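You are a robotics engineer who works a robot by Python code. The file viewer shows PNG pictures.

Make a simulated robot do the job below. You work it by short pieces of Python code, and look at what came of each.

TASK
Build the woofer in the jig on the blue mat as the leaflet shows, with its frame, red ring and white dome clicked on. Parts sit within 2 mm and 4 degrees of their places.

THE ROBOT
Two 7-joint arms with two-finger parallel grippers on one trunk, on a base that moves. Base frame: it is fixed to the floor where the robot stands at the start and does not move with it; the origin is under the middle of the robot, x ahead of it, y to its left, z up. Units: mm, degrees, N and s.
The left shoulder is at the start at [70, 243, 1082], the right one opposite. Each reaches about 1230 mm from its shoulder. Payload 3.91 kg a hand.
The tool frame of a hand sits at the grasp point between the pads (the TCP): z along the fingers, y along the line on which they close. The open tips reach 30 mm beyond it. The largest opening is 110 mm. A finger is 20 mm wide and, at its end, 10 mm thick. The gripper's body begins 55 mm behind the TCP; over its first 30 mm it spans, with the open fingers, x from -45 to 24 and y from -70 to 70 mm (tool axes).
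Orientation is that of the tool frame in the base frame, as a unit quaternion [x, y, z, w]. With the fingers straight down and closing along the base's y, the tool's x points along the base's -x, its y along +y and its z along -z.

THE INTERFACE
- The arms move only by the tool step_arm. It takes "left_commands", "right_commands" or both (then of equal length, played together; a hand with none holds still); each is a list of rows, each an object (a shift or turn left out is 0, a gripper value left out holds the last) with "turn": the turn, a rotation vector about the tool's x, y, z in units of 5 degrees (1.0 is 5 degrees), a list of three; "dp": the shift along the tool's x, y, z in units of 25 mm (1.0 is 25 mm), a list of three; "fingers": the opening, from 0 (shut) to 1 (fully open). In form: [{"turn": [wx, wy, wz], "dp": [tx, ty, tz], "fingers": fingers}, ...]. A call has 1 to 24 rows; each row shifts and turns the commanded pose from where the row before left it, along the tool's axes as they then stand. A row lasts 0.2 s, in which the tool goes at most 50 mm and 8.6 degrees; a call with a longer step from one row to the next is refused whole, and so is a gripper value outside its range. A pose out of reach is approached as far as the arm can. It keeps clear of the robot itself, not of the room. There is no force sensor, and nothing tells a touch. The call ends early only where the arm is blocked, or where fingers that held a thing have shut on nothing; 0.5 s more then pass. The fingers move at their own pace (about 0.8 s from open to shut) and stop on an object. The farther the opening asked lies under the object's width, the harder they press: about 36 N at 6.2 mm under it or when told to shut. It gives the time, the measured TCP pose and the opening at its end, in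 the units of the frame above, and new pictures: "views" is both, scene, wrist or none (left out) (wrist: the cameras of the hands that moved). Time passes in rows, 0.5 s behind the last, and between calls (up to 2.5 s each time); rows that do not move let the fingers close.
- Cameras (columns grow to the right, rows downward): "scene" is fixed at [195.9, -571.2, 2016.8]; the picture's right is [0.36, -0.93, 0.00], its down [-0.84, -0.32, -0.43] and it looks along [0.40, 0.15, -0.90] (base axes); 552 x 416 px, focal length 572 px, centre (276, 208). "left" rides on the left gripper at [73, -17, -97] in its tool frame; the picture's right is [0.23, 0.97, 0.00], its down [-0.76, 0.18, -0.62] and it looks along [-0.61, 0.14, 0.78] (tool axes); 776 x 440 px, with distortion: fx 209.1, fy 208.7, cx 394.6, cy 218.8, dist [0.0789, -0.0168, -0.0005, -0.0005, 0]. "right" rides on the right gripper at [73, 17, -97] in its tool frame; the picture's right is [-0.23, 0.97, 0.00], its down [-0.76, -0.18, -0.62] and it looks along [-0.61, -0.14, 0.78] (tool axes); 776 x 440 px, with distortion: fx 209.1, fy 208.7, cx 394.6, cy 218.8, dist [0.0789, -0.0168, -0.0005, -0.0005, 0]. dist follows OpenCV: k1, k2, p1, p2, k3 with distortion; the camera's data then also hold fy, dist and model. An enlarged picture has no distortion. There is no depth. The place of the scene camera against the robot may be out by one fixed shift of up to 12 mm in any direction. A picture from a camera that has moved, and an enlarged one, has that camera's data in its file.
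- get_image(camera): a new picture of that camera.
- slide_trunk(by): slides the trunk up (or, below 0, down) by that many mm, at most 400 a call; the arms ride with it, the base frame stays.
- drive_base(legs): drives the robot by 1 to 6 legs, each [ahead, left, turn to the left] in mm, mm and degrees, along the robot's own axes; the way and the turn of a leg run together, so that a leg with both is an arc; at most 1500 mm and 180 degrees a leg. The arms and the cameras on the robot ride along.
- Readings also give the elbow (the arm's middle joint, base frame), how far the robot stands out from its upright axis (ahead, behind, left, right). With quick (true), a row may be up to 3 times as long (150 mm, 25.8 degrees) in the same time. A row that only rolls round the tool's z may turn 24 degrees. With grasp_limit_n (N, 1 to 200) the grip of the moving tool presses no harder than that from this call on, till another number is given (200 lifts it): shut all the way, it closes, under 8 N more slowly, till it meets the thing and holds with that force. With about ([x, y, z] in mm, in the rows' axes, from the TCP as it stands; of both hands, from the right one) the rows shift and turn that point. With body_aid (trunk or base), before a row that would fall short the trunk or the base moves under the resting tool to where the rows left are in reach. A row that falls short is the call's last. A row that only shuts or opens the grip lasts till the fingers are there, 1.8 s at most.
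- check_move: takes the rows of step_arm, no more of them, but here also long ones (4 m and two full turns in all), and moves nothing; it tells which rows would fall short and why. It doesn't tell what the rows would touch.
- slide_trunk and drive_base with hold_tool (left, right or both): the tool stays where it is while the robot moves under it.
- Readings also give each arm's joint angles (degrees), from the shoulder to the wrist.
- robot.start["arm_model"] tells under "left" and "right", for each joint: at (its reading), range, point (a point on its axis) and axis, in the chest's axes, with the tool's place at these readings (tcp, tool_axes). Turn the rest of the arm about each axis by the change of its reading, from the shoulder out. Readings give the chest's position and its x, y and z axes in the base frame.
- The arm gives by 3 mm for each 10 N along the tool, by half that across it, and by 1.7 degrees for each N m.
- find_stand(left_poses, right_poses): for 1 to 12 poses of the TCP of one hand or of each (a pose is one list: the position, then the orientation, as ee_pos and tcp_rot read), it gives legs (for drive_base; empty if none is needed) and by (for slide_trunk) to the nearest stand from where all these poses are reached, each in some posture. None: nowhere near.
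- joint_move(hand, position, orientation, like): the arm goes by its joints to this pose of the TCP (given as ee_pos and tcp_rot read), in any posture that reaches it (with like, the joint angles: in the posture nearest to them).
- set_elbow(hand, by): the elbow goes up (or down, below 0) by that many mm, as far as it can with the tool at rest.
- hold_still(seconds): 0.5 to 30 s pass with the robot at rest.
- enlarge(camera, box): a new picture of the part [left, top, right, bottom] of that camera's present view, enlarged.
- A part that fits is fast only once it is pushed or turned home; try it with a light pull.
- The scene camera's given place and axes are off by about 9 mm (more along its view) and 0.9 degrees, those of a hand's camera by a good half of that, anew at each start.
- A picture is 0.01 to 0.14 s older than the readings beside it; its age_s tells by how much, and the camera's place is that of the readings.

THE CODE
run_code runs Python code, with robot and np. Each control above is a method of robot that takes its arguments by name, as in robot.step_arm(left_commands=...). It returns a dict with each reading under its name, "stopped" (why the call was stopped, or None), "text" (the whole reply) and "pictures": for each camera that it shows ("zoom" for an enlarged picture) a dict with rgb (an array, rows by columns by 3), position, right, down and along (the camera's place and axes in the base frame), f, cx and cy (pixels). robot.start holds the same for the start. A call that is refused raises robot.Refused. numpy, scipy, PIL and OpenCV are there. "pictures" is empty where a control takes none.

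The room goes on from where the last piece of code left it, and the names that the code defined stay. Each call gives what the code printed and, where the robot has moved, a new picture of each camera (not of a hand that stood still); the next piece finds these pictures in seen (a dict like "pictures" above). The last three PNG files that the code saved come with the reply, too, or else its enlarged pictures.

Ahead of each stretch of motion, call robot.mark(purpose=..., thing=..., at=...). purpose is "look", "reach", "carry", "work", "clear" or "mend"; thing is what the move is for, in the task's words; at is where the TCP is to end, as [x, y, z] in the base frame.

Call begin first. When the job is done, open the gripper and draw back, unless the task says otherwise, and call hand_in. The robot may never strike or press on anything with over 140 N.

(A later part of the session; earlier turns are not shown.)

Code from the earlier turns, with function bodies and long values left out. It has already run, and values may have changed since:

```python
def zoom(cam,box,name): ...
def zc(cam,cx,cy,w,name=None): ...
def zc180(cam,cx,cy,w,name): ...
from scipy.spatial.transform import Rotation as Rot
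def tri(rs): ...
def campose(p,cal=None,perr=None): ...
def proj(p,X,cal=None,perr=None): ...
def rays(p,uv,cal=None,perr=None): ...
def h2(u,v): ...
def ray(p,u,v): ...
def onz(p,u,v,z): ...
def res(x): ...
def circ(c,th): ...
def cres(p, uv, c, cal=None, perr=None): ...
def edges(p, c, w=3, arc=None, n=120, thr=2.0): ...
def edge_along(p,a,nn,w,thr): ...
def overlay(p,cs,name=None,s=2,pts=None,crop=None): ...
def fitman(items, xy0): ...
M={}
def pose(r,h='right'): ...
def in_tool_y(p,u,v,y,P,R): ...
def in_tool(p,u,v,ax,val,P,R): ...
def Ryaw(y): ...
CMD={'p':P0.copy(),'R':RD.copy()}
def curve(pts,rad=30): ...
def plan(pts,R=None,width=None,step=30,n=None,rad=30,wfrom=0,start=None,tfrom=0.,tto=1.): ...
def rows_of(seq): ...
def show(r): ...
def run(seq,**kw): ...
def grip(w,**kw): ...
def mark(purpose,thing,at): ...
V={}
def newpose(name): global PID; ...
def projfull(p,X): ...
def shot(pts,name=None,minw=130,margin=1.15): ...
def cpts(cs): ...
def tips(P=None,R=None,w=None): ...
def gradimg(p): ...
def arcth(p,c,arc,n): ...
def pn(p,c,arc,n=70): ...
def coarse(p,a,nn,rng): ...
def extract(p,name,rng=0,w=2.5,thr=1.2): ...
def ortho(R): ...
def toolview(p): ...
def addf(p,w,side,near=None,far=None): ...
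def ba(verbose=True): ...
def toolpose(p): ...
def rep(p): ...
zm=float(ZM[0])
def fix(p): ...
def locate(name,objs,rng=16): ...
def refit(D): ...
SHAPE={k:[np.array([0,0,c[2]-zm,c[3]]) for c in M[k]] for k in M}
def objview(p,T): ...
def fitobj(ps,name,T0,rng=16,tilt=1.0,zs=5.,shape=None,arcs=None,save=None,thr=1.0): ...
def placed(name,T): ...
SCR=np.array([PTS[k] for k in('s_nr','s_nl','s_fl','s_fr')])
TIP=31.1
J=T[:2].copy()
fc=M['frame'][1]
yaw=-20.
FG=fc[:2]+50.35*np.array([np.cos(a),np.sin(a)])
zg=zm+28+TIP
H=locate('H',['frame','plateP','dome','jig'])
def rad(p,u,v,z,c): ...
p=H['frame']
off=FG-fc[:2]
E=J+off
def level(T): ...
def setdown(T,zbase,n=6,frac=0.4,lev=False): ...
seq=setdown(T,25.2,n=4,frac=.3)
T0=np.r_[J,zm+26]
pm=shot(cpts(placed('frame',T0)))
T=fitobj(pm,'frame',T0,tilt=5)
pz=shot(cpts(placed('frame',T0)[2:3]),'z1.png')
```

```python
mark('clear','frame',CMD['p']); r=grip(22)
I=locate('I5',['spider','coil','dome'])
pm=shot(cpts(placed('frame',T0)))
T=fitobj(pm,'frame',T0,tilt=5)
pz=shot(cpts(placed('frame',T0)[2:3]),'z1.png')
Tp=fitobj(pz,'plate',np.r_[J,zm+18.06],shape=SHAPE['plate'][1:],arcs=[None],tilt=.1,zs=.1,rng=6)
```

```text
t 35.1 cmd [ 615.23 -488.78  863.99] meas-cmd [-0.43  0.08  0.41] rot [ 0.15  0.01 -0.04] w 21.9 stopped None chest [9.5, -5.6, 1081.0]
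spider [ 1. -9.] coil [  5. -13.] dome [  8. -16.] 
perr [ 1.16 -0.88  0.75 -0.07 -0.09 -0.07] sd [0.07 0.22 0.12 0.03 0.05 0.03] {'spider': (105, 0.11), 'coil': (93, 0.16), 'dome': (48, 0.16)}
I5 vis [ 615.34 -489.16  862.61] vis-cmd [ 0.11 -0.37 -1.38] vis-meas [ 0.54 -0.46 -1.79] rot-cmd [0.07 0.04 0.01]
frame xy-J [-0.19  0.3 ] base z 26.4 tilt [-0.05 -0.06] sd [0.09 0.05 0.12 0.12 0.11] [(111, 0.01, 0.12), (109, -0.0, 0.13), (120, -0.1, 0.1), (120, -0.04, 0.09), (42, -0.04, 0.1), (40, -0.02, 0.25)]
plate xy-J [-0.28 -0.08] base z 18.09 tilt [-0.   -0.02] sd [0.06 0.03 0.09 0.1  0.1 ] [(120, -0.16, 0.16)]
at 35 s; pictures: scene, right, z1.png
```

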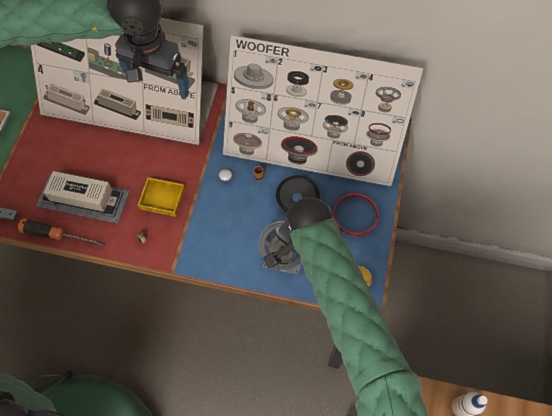

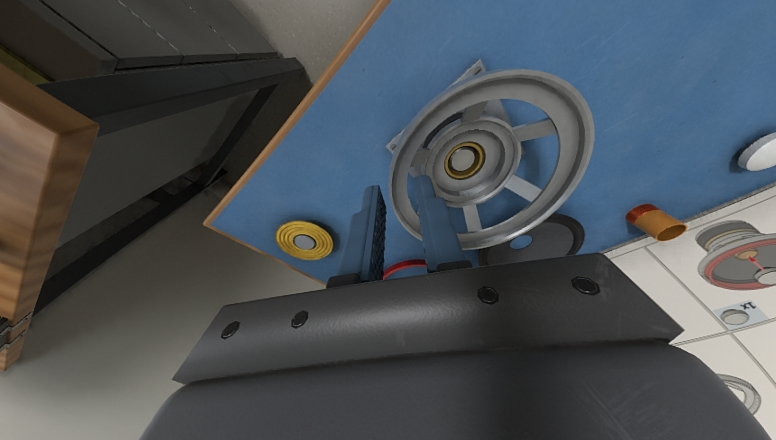

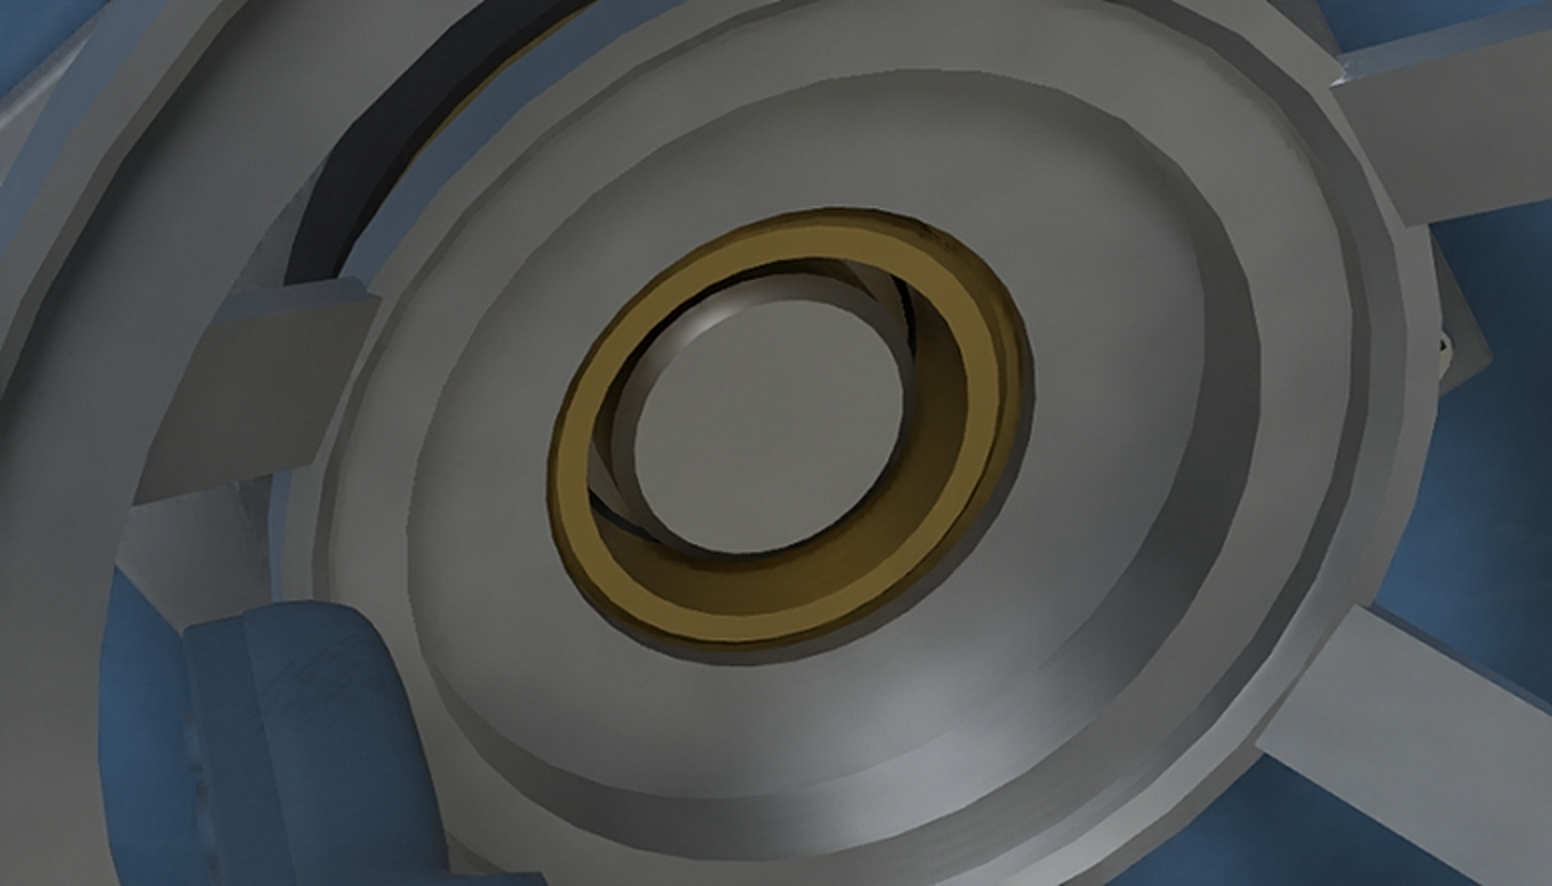

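```python
p=CMD['p']; c=T[:2]; zt=T[2]+39.17+TIP
mark('work','frame',[c[0],c[1],zt-1.3])
seq=plan([[p[0],p[1],zt+13],[c[0],c[1],zt+13],[c[0],c[1],zt+3]],R=Ryaw(yaw),width=104,wfrom=2,n=8,rad=10)
r=run(seq)
K=locate('K',['spider','coil','dome'])
seq=plan([[c[0],c[1],zt+.5],[c[0],c[1],zt-7]],R=Ryaw(yaw),n=6,rad=1)
r=run(seq); keep=(CMD['p'].copy(),CMD['R'].copy())
K=locate('K2',['spider','coil','dome']); CMD['p'],CMD['R']=keep
pm=shot(cpts(placed('frame',T0)))
T=fitobj(pm,'frame',np.r_[c,zm+25.6],tilt=5,save='z2.png')
pz=shot(cpts(placed('frame',T0)[2:3]),'z1.png')
Tp=fitobj(pz,'plate',np.r_[J,zm+18.06],shape=SHAPE['plate'][1:],arcs=[None],tilt=.1,zs=.1,rng=6)
```

```text
t 37.0 cmd [ 633.6  -441.26  877.17] meas-cmd [-0.5   0.86  3.13] rot [ 0.   -0.    0.08] w 104.0 stopped None chest [10.6, -3.9, 1081.0]
spider [-2.  2.] coil [ 6. -1.] dome [ 7. -3.] 
perr [ 0.37 -0.42 -0.65  0.04  0.   -0.05] sd [0.13 0.25 0.09 0.04 0.06 0.03] {'spider': (83, 0.13), 'coil': (69, 0.22), 'dome': (58, 0.11)}
K vis [ 633.37 -440.    878.11] vis-cmd [-0.23  1.26  0.94] vis-meas [ 0.27  0.4  -2.19] rot-cmd [-0.18  0.    0.01]
t 38.3 cmd [ 633.6  -441.26  867.17] meas-cmd [-0.5  -1.24  6.73] rot [-0.29 -0.3   0.08] w 104.0 stopped None chest [9.4, -4.0, 1082.2]
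spider [ 2. -5.] coil [ 10. -10.] dome [ 12. -14.] 
perr [ 0.77 -1.31  0.21  0.02 -0.03 -0.11] sd [0.13 0.23 0.08 0.04 0.06 0.03] {'spider': (82, 0.12), 'coil': (72, 0.25), 'dome': (58, 0.11)}
K2 vis [ 633.34 -441.84  872.87] vis-cmd [-0.25 -0.58  5.7 ] vis-meas [ 0.24  0.66 -1.03] rot-cmd [-0.28 -0.16  0.01]
frame xy-J [-0.28  0.26] base z 25.24 tilt [-0.16 -0.06] sd [0.09 0.06 0.13 0.13 0.13] [(116, 0.01, 0.16), (119, -0.02, 0.11), (120, -0.06, 0.09), (120, -0.03, 0.07), (51, 0.06, 0.1), (40, 0.0, 0.22)]
plate xy-J [-0.31  0.26] base z 18.07 tilt [-0.01 -0.01] sd [0.05 0.04 0.1  0.1  0.1 ] [(120, -0.06, 0.08)]
at 38 s; pictures: scene, right, z2.png, z1.png
```

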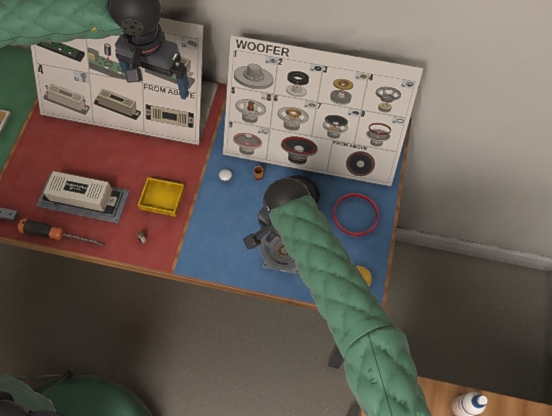

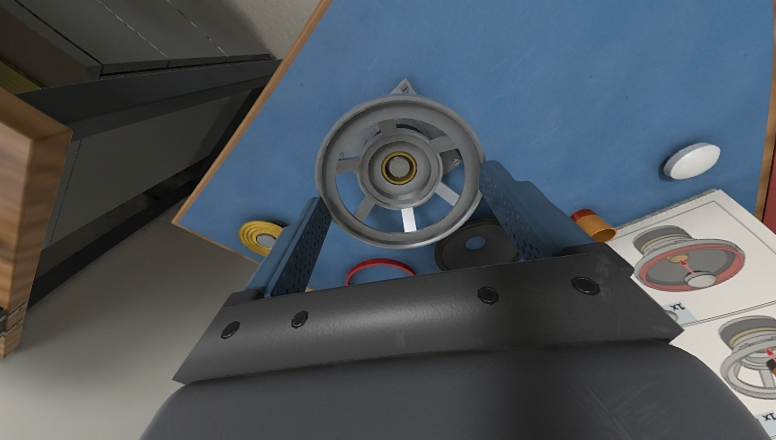

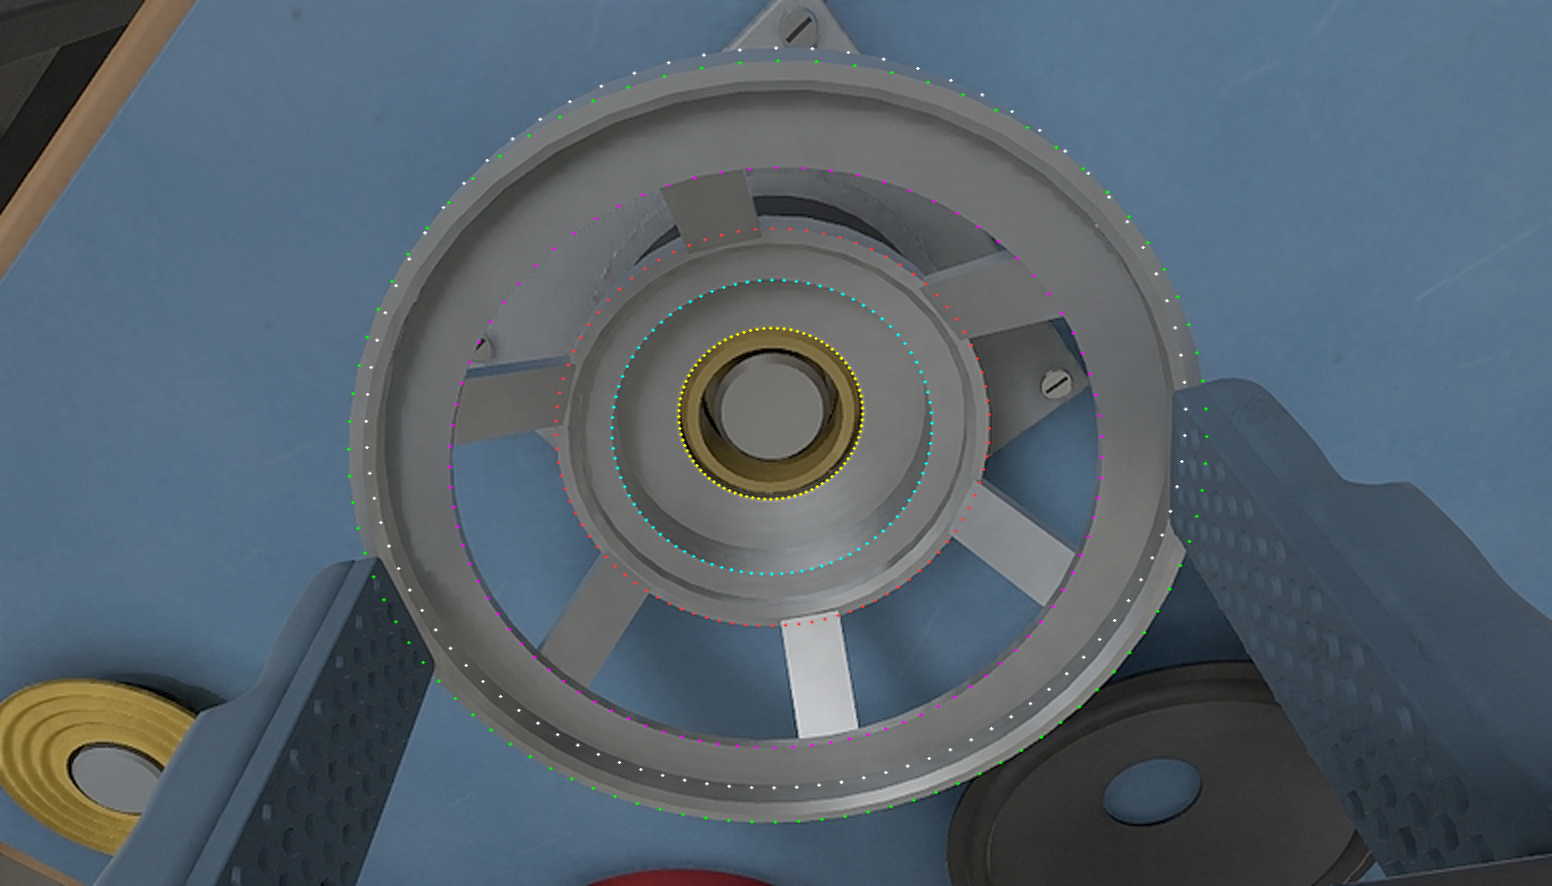

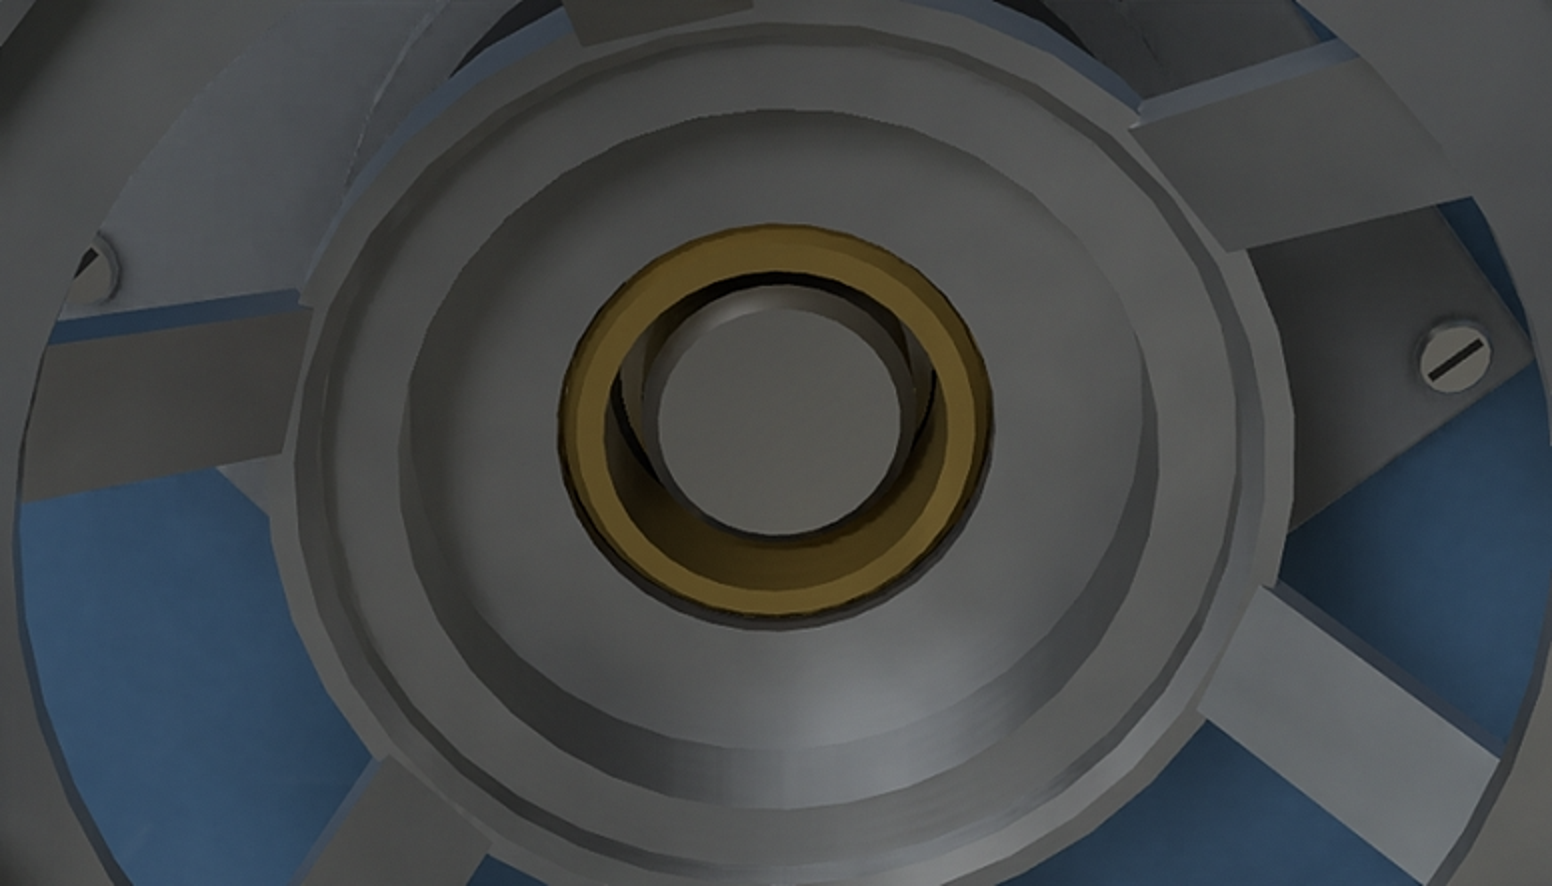

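```python
c=T[:2].copy(); a=np.radians(70.); FG2=c+50.35*np.array([np.cos(a),np.sin(a)]); zg2=T[2]+29+TIP; zt=T[2]+39.17+TIP
p=CMD['p']
mark('reach','frame',[FG2[0],FG2[1],zg2])
seq=plan([[p[0],p[1],zt+12],[FG2[0],FG2[1],zt+12],[FG2[0],FG2[1],zt+4]],R=Ryaw(yaw),width=24,wfrom=3,n=8,rad=8)
r=run(seq)
K=locate('K3',['spider','dome','cone','ring'])
pm=shot(cpts(placed('frame',T)))
T=fitobj(pm,'frame',T,tilt=5,save='z2.png'); print((proj(pm,SCR)+.5)*2-.5)
pz=shot(cpts(placed('frame',T)[2:3]))
Tp=fitobj(pz,'plate',np.r_[J,zm+18.06],shape=SHAPE['plate'][1:],arcs=[None],tilt=.1,zs=.1,rng=6)
```

```text
t 40.4 cmd [ 650.73 -393.98  877.01] meas-cmd [-0.43 -0.42  1.39] rot [-0.    0.    0.19] w 23.8 stopped None chest [9.5, -4.1, 1081.9]
spider [3. 0.] dome [ 7. -2.] cone [3. 0.] ring [2. 1.] 
perr [-0.04 -0.54 -0.18 -0.02  0.04 -0.06] sd [0.1  0.13 0.07 0.03 0.04 0.02] {'spider': (105, 0.13), 'dome': (58, 0.1), 'cone': (84, 0.44), 'ring': (77, 0.44)}
K3 vis [ 650.21 -394.35  876.58] vis-cmd [-0.51 -0.37 -0.43] vis-meas [-0.09  0.05 -1.82] rot-cmd [0.01 0.15 0.03]
frame xy-J [-0.35  0.12] base z 25.22 tilt [-0.   -0.06] sd [0.06 0.1  0.12 0.11 0.11] [(114, -0.01, 0.14), (114, -0.02, 0.12), (120, -0.03, 0.08), (110, -0.06, 0.1), (46, 0.05, 0.16), (40, 0.01, 0.16)]
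[[ 547.08  326.69]
 [ 833.33    7.48]
 [1163.37  366.11]
 [ 876.32  590.6 ]]
plate xy-J [-0.4   0.07] base z 18.07 tilt [-0.01 -0.01] sd [0.05 0.06 0.1  0.1  0.1 ] [(120, -0.08, 0.11)]
at 40 s; pictures: scene, right, z2.png
```

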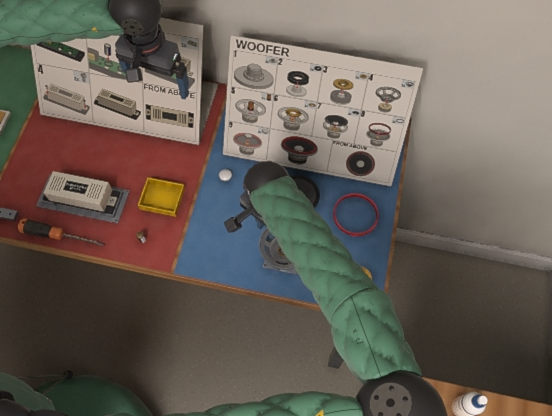

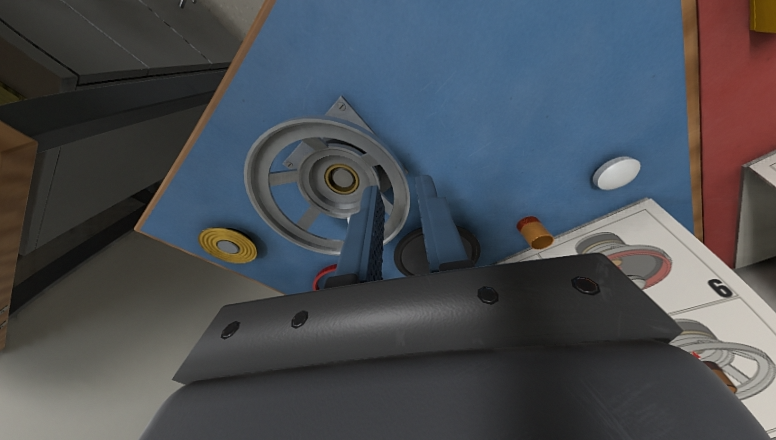

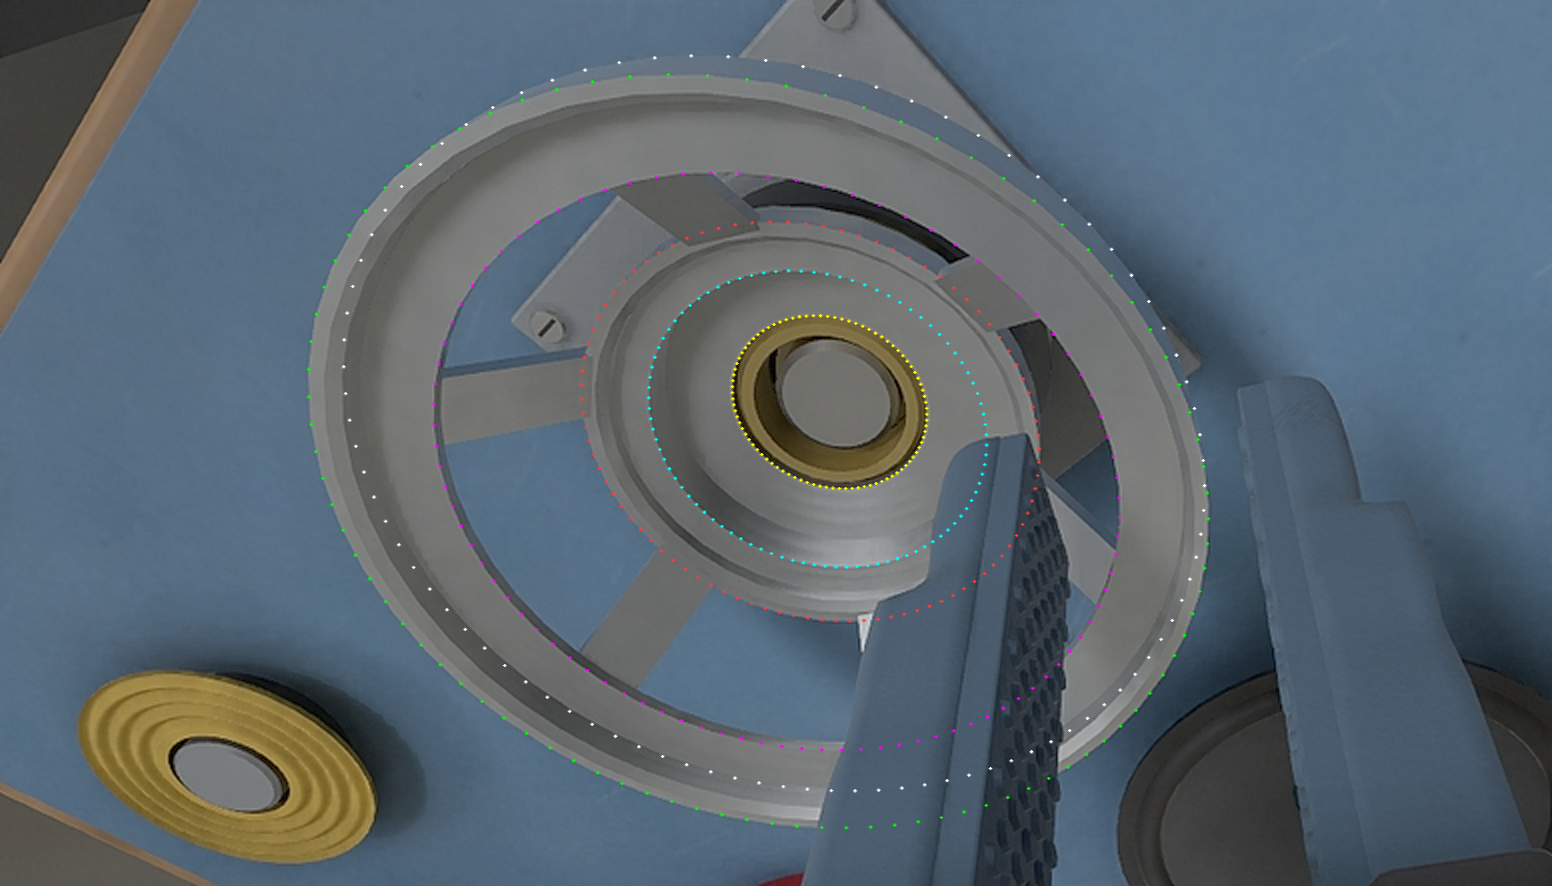

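```python
c=T[:2].copy(); FG2=c+50.35*np.array([np.cos(a),np.sin(a)])
seq=plan([[FG2[0],FG2[1],zg2]],R=Ryaw(yaw),n=4)
r=run(seq+[(seq[-1][0],seq[-1][1],0)],grasp_limit_n=14)
mark('work','frame',CMD['p']+[0,0,2])
r=run(plan([CMD['p']+[0,0,2.0]],n=2)); keep=(CMD['p'].copy(),CMD['R'].copy())
K=locate('K4',['spider','dome','cone','coil']); CMD['p'],CMD['R']=keep
pm=shot(cpts(placed('frame',T)))
T=fitobj(pm,'frame',T,tilt=5)
pz=shot(cpts(placed('frame',T)[2:3]),'z1.png')
Tp=fitobj(pz,'plate',np.r_[T[:2],zm+18.6,T[3:]],shape=SHAPE['plate'][1:],arcs=[None],tilt=.3,zs=3,rng=8)
```

```text
t 42.4 cmd [ 650.65 -394.12  862.84] meas-cmd [-0.65 -0.28  0.66] rot [-0.02 -0.11  0.19] w 11.2 stopped None chest [9.6, -4.1, 1081.9]
t 43.1 cmd [ 650.65 -394.12  864.84] meas-cmd [0.35 0.12 1.16] rot [-0.02 -0.11  0.19] w 11.2 stopped None chest [9.7, -4.1, 1081.8]
spider [0. 1.] dome [-5. -1.] cone [-2. -2.] coil [-3. -2.] 
perr [-0.04  0.2   0.32  0.06 -0.02 -0.02] sd [0.1  0.12 0.08 0.03 0.05 0.02] {'spider': (105, 0.12), 'dome': (58, 0.1), 'cone': (61, 0.54), 'coil': (93, 0.15)}
K4 vis [ 651.04 -394.02  863.82] vis-cmd [ 0.39  0.1  -1.02] vis-meas [ 0.04 -0.02 -2.18] rot-cmd [ 0.05 -0.01  0.03]
frame xy-J [-0.12  0.63] base z 25.7 tilt [ 0.88 -0.19] sd [0.06 0.1  0.12 0.1  0.1 ] [(116, 0.0, 0.17), (111, -0.03, 0.14), (120, -0.03, 0.07), (113, -0.02, 0.09), (43, -0.03, 0.15), (40, 0.0, 0.21)]
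plate xy-J [-0.16  0.75] base z 18.63 tilt [ 0.82 -0.24] sd [0.13 0.23 0.36 0.26 0.26] [(120, -0.01, 0.09)]
at 43 s; pictures: scene, right, z1.png
```

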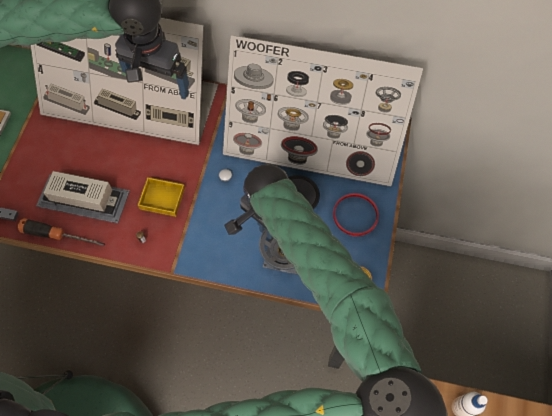

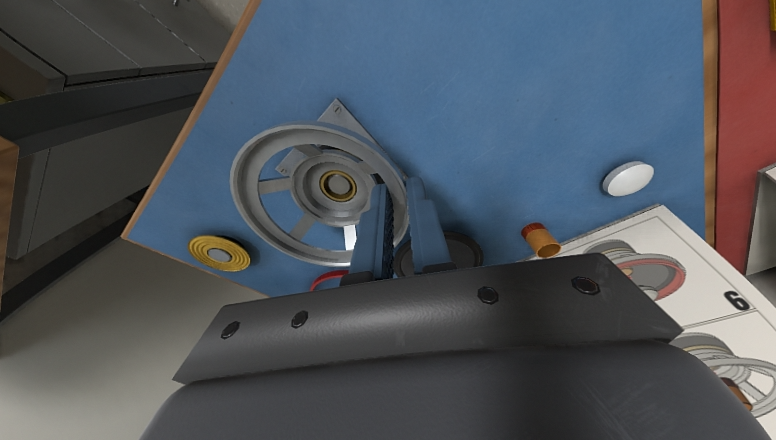

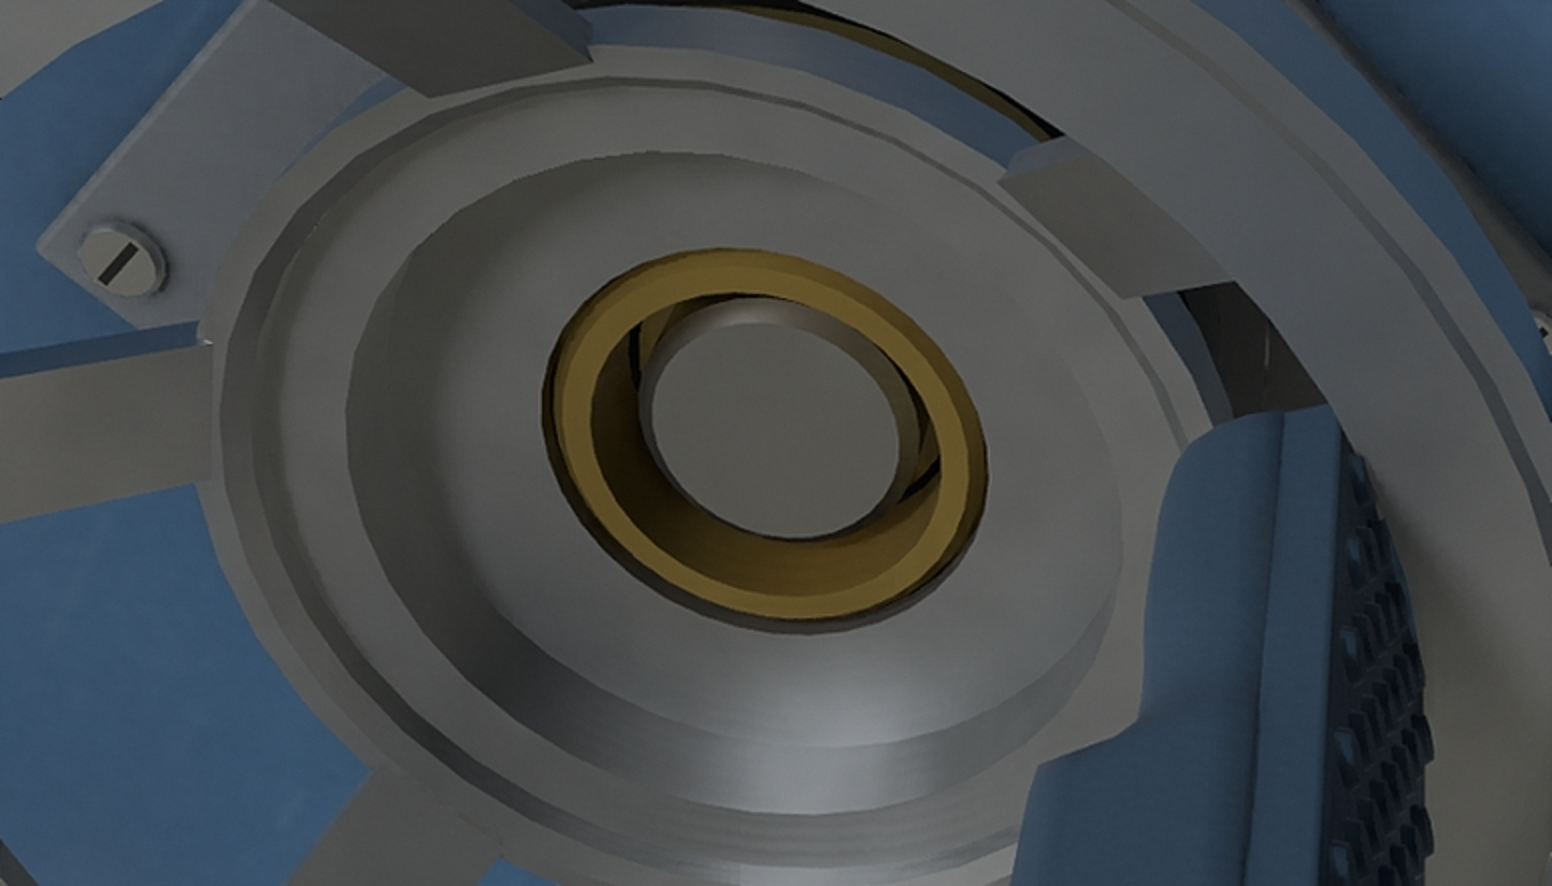

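```python
def fitpole(pz,save=None): return fitobj(pz,'pole',np.r_[J,zm],shape=[SHAPE['jig'][2]],arcs=[None],tilt=.01,zs=.01,rng=5,save=save)
Tq=fitpole(pz,'z1.png')
for nm in('K3','K2','I5'): fitpole(V[nm][-1])
```

```text
pole xy-J [0.24 0.11] base z 0.0 tilt [-0. -0.] sd [0.03 0.04 0.01 0.01 0.01] [(120, -0.11, 0.11)]
pole xy-J [0.17 0.08] base z 0.0 tilt [-0. -0.] sd [0.03 0.04 0.01 0.01 0.01] [(120, -0.07, 0.08)]
pole xy-J [0.26 0.26] base z 0.0 tilt [-0. -0.] sd [0.03 0.03 0.01 0.01 0.01] [(120, -0.08, 0.08)]
pole xy-J [0.24 0.06] base z 0.0 tilt [-0. -0.] sd [0.03 0.03 0.01 0.01 0.01] [(120, -0.15, 0.15)]
at 43 s; pictures: z1.png
```

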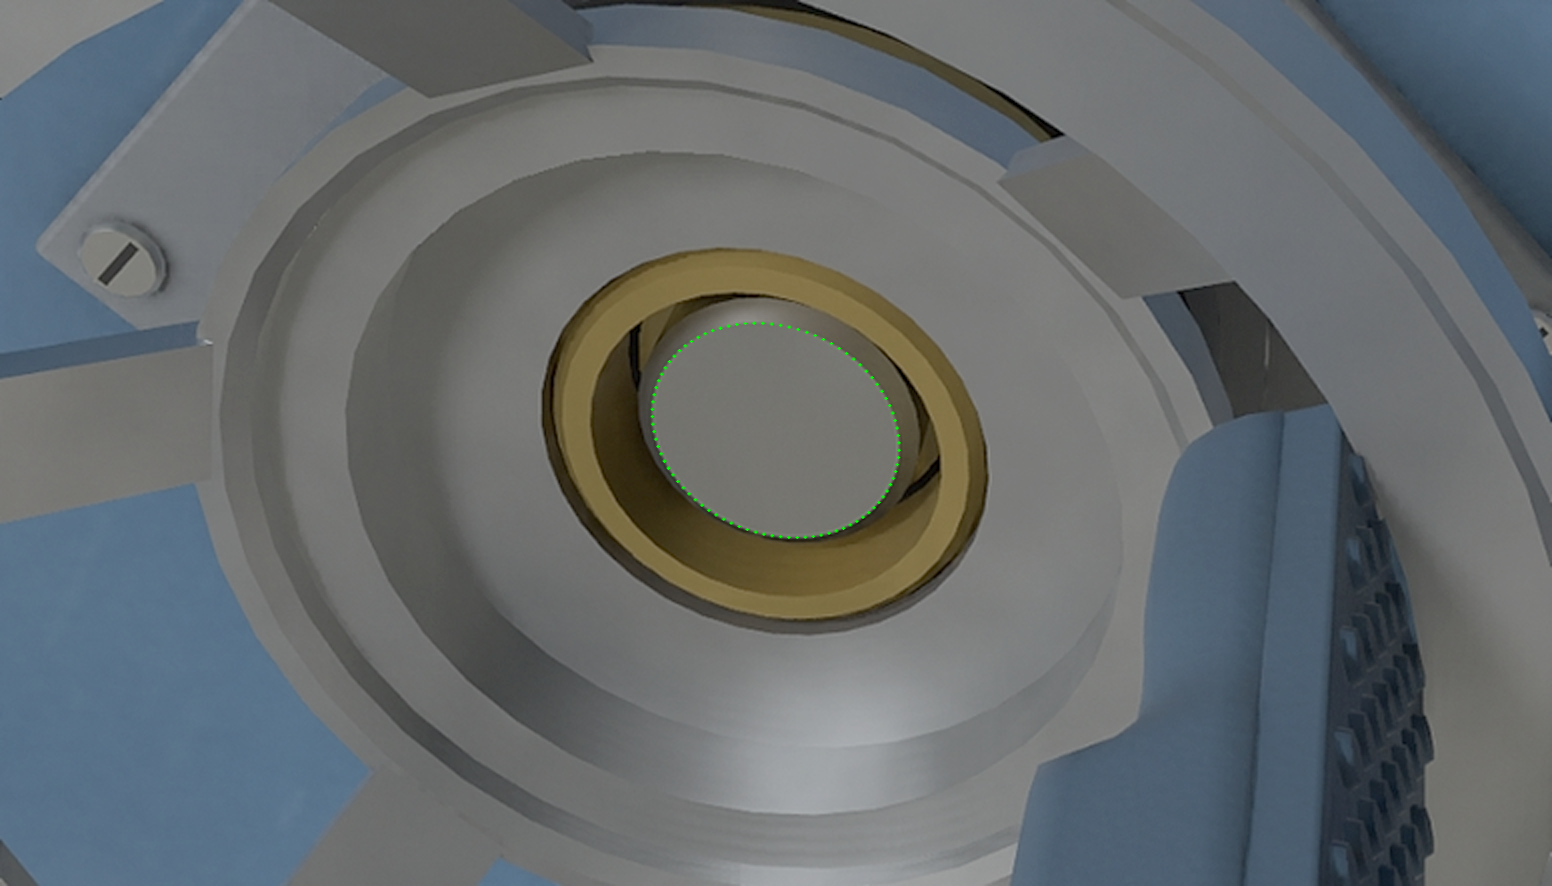

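```python
J=J+[0.23,0.12]
p1=CMD['p']+[0.45,0,-1.8]
mark('clear','frame',p1)
seq=plan([p1],n=2)
r=run(seq+[(p1,CMD['R'],24)])
K=locate('K5',['spider','dome','cone','coil'])
pm=shot(cpts(placed('frame',T)))
TF=fitobj(pm,'frame',np.r_[J,zm+25.2],tilt=5)
pz=shot(cpts(placed('frame',T)[2:3]))
Tp=fitobj(pz,'plate',np.r_[J,zm+18.06],shape=SHAPE['plate'][1:],arcs=[None],tilt=.1,zs=.1,rng=6); Tq=fitpole(pz)
if TF[2]-zm<25.5:
    cc=M['coil'][0]; p=CMD['p']
    mark('reach','voice coil',[cc[0],cc[1],zm+22+TIP])
    seq=plan([[p[0],p[1],zm+76+TIP],[cc[0]-60,cc[1]-32,zm+70+TIP],[cc[0],cc[1],zm+55+TIP],[cc[0],cc[1],zm+36+TIP]],R=Ryaw(yaw),width=34,wfrom=3,step=19,rad=30)
    r=run(seq)
    Lc=locate('L',['coil','dome','cone','ring'])
    overlay(Lc['coil'],M['coil'],'z1.png');overlay(Lc['cone'],M['cone'],'z2.png');overlay(Lc['dome'],M['dome'],'z3.png')
```

```text
t 43.9 cmd [ 651.1  -394.12  863.04] meas-cmd [0.5  0.62 2.06] rot [ 0.11 -0.02  0.19] w 24.4 stopped None chest [9.6, -4.1, 1081.8]
spider [-3.  5.] dome [-7.  4.] cone [-4.  2.] coil [-5.  3.] 
perr [-0.22  0.96 -0.28  0.04 -0.03 -0.03] sd [0.09 0.11 0.08 0.03 0.05 0.02] {'spider': (105, 0.12), 'dome': (58, 0.14), 'cone': (78, 0.59), 'coil': (93, 0.28)}
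K5 vis [ 652.12 -393.96  863.08] vis-cmd [1.02 0.17 0.04] vis-meas [ 0.52 -0.46 -2.02] rot-cmd [0.1  0.06 0.01]
frame xy-J [0.2  0.61] base z 25.24 tilt [ 0.01 -0.04] sd [0.06 0.1  0.12 0.1  0.1 ] [(116, 0.04, 0.15), (114, -0.03, 0.12), (120, -0.04, 0.06), (109, -0.03, 0.11), (47, -0.02, 0.2), (39, -0.06, 0.18)]
plate xy-J [0.13 0.58] base z 18.07 tilt [-0.01 -0.01] sd [0.05 0.07 0.1  0.1  0.1 ] [(120, -0.04, 0.08)]
pole xy-J [-0.04 -0.02] base z 0.0 tilt [-0. -0.] sd [0.03 0.03 0.01 0.01 0.01] [(120, -0.05, 0.06)]
t 46.7 cmd [ 803.38 -312.58  844.6 ] meas-cmd [-1.98  0.78 -1.1 ] rot [-0.13 -0.09  0.08] w 34.7 stopped None chest [12.1, -3.2, 1080.9]
coil [-13.  -1.] dome [-16.  -1.] cone [-7.  1.] ring [-9.  3.] 
perr [ 0.87  1.12  0.09  0.15 -0.01 -0.05] sd [0.06 0.03 0.07 0.02 0.05 0.01] {'coil': (93, 0.41), 'dome': (58, 0.17), 'cone': (171, 0.33), 'ring': (163, 0.11)}
L vis [ 802.85 -311.98  843.15] vis-cmd [-0.54  0.6  -1.44] vis-meas [ 1.45 -0.18 -0.35] rot-cmd [-0.21 -0.11  0.02]
at 47 s; pictures: scene, right, z1.png, z2.png, z3.png
```

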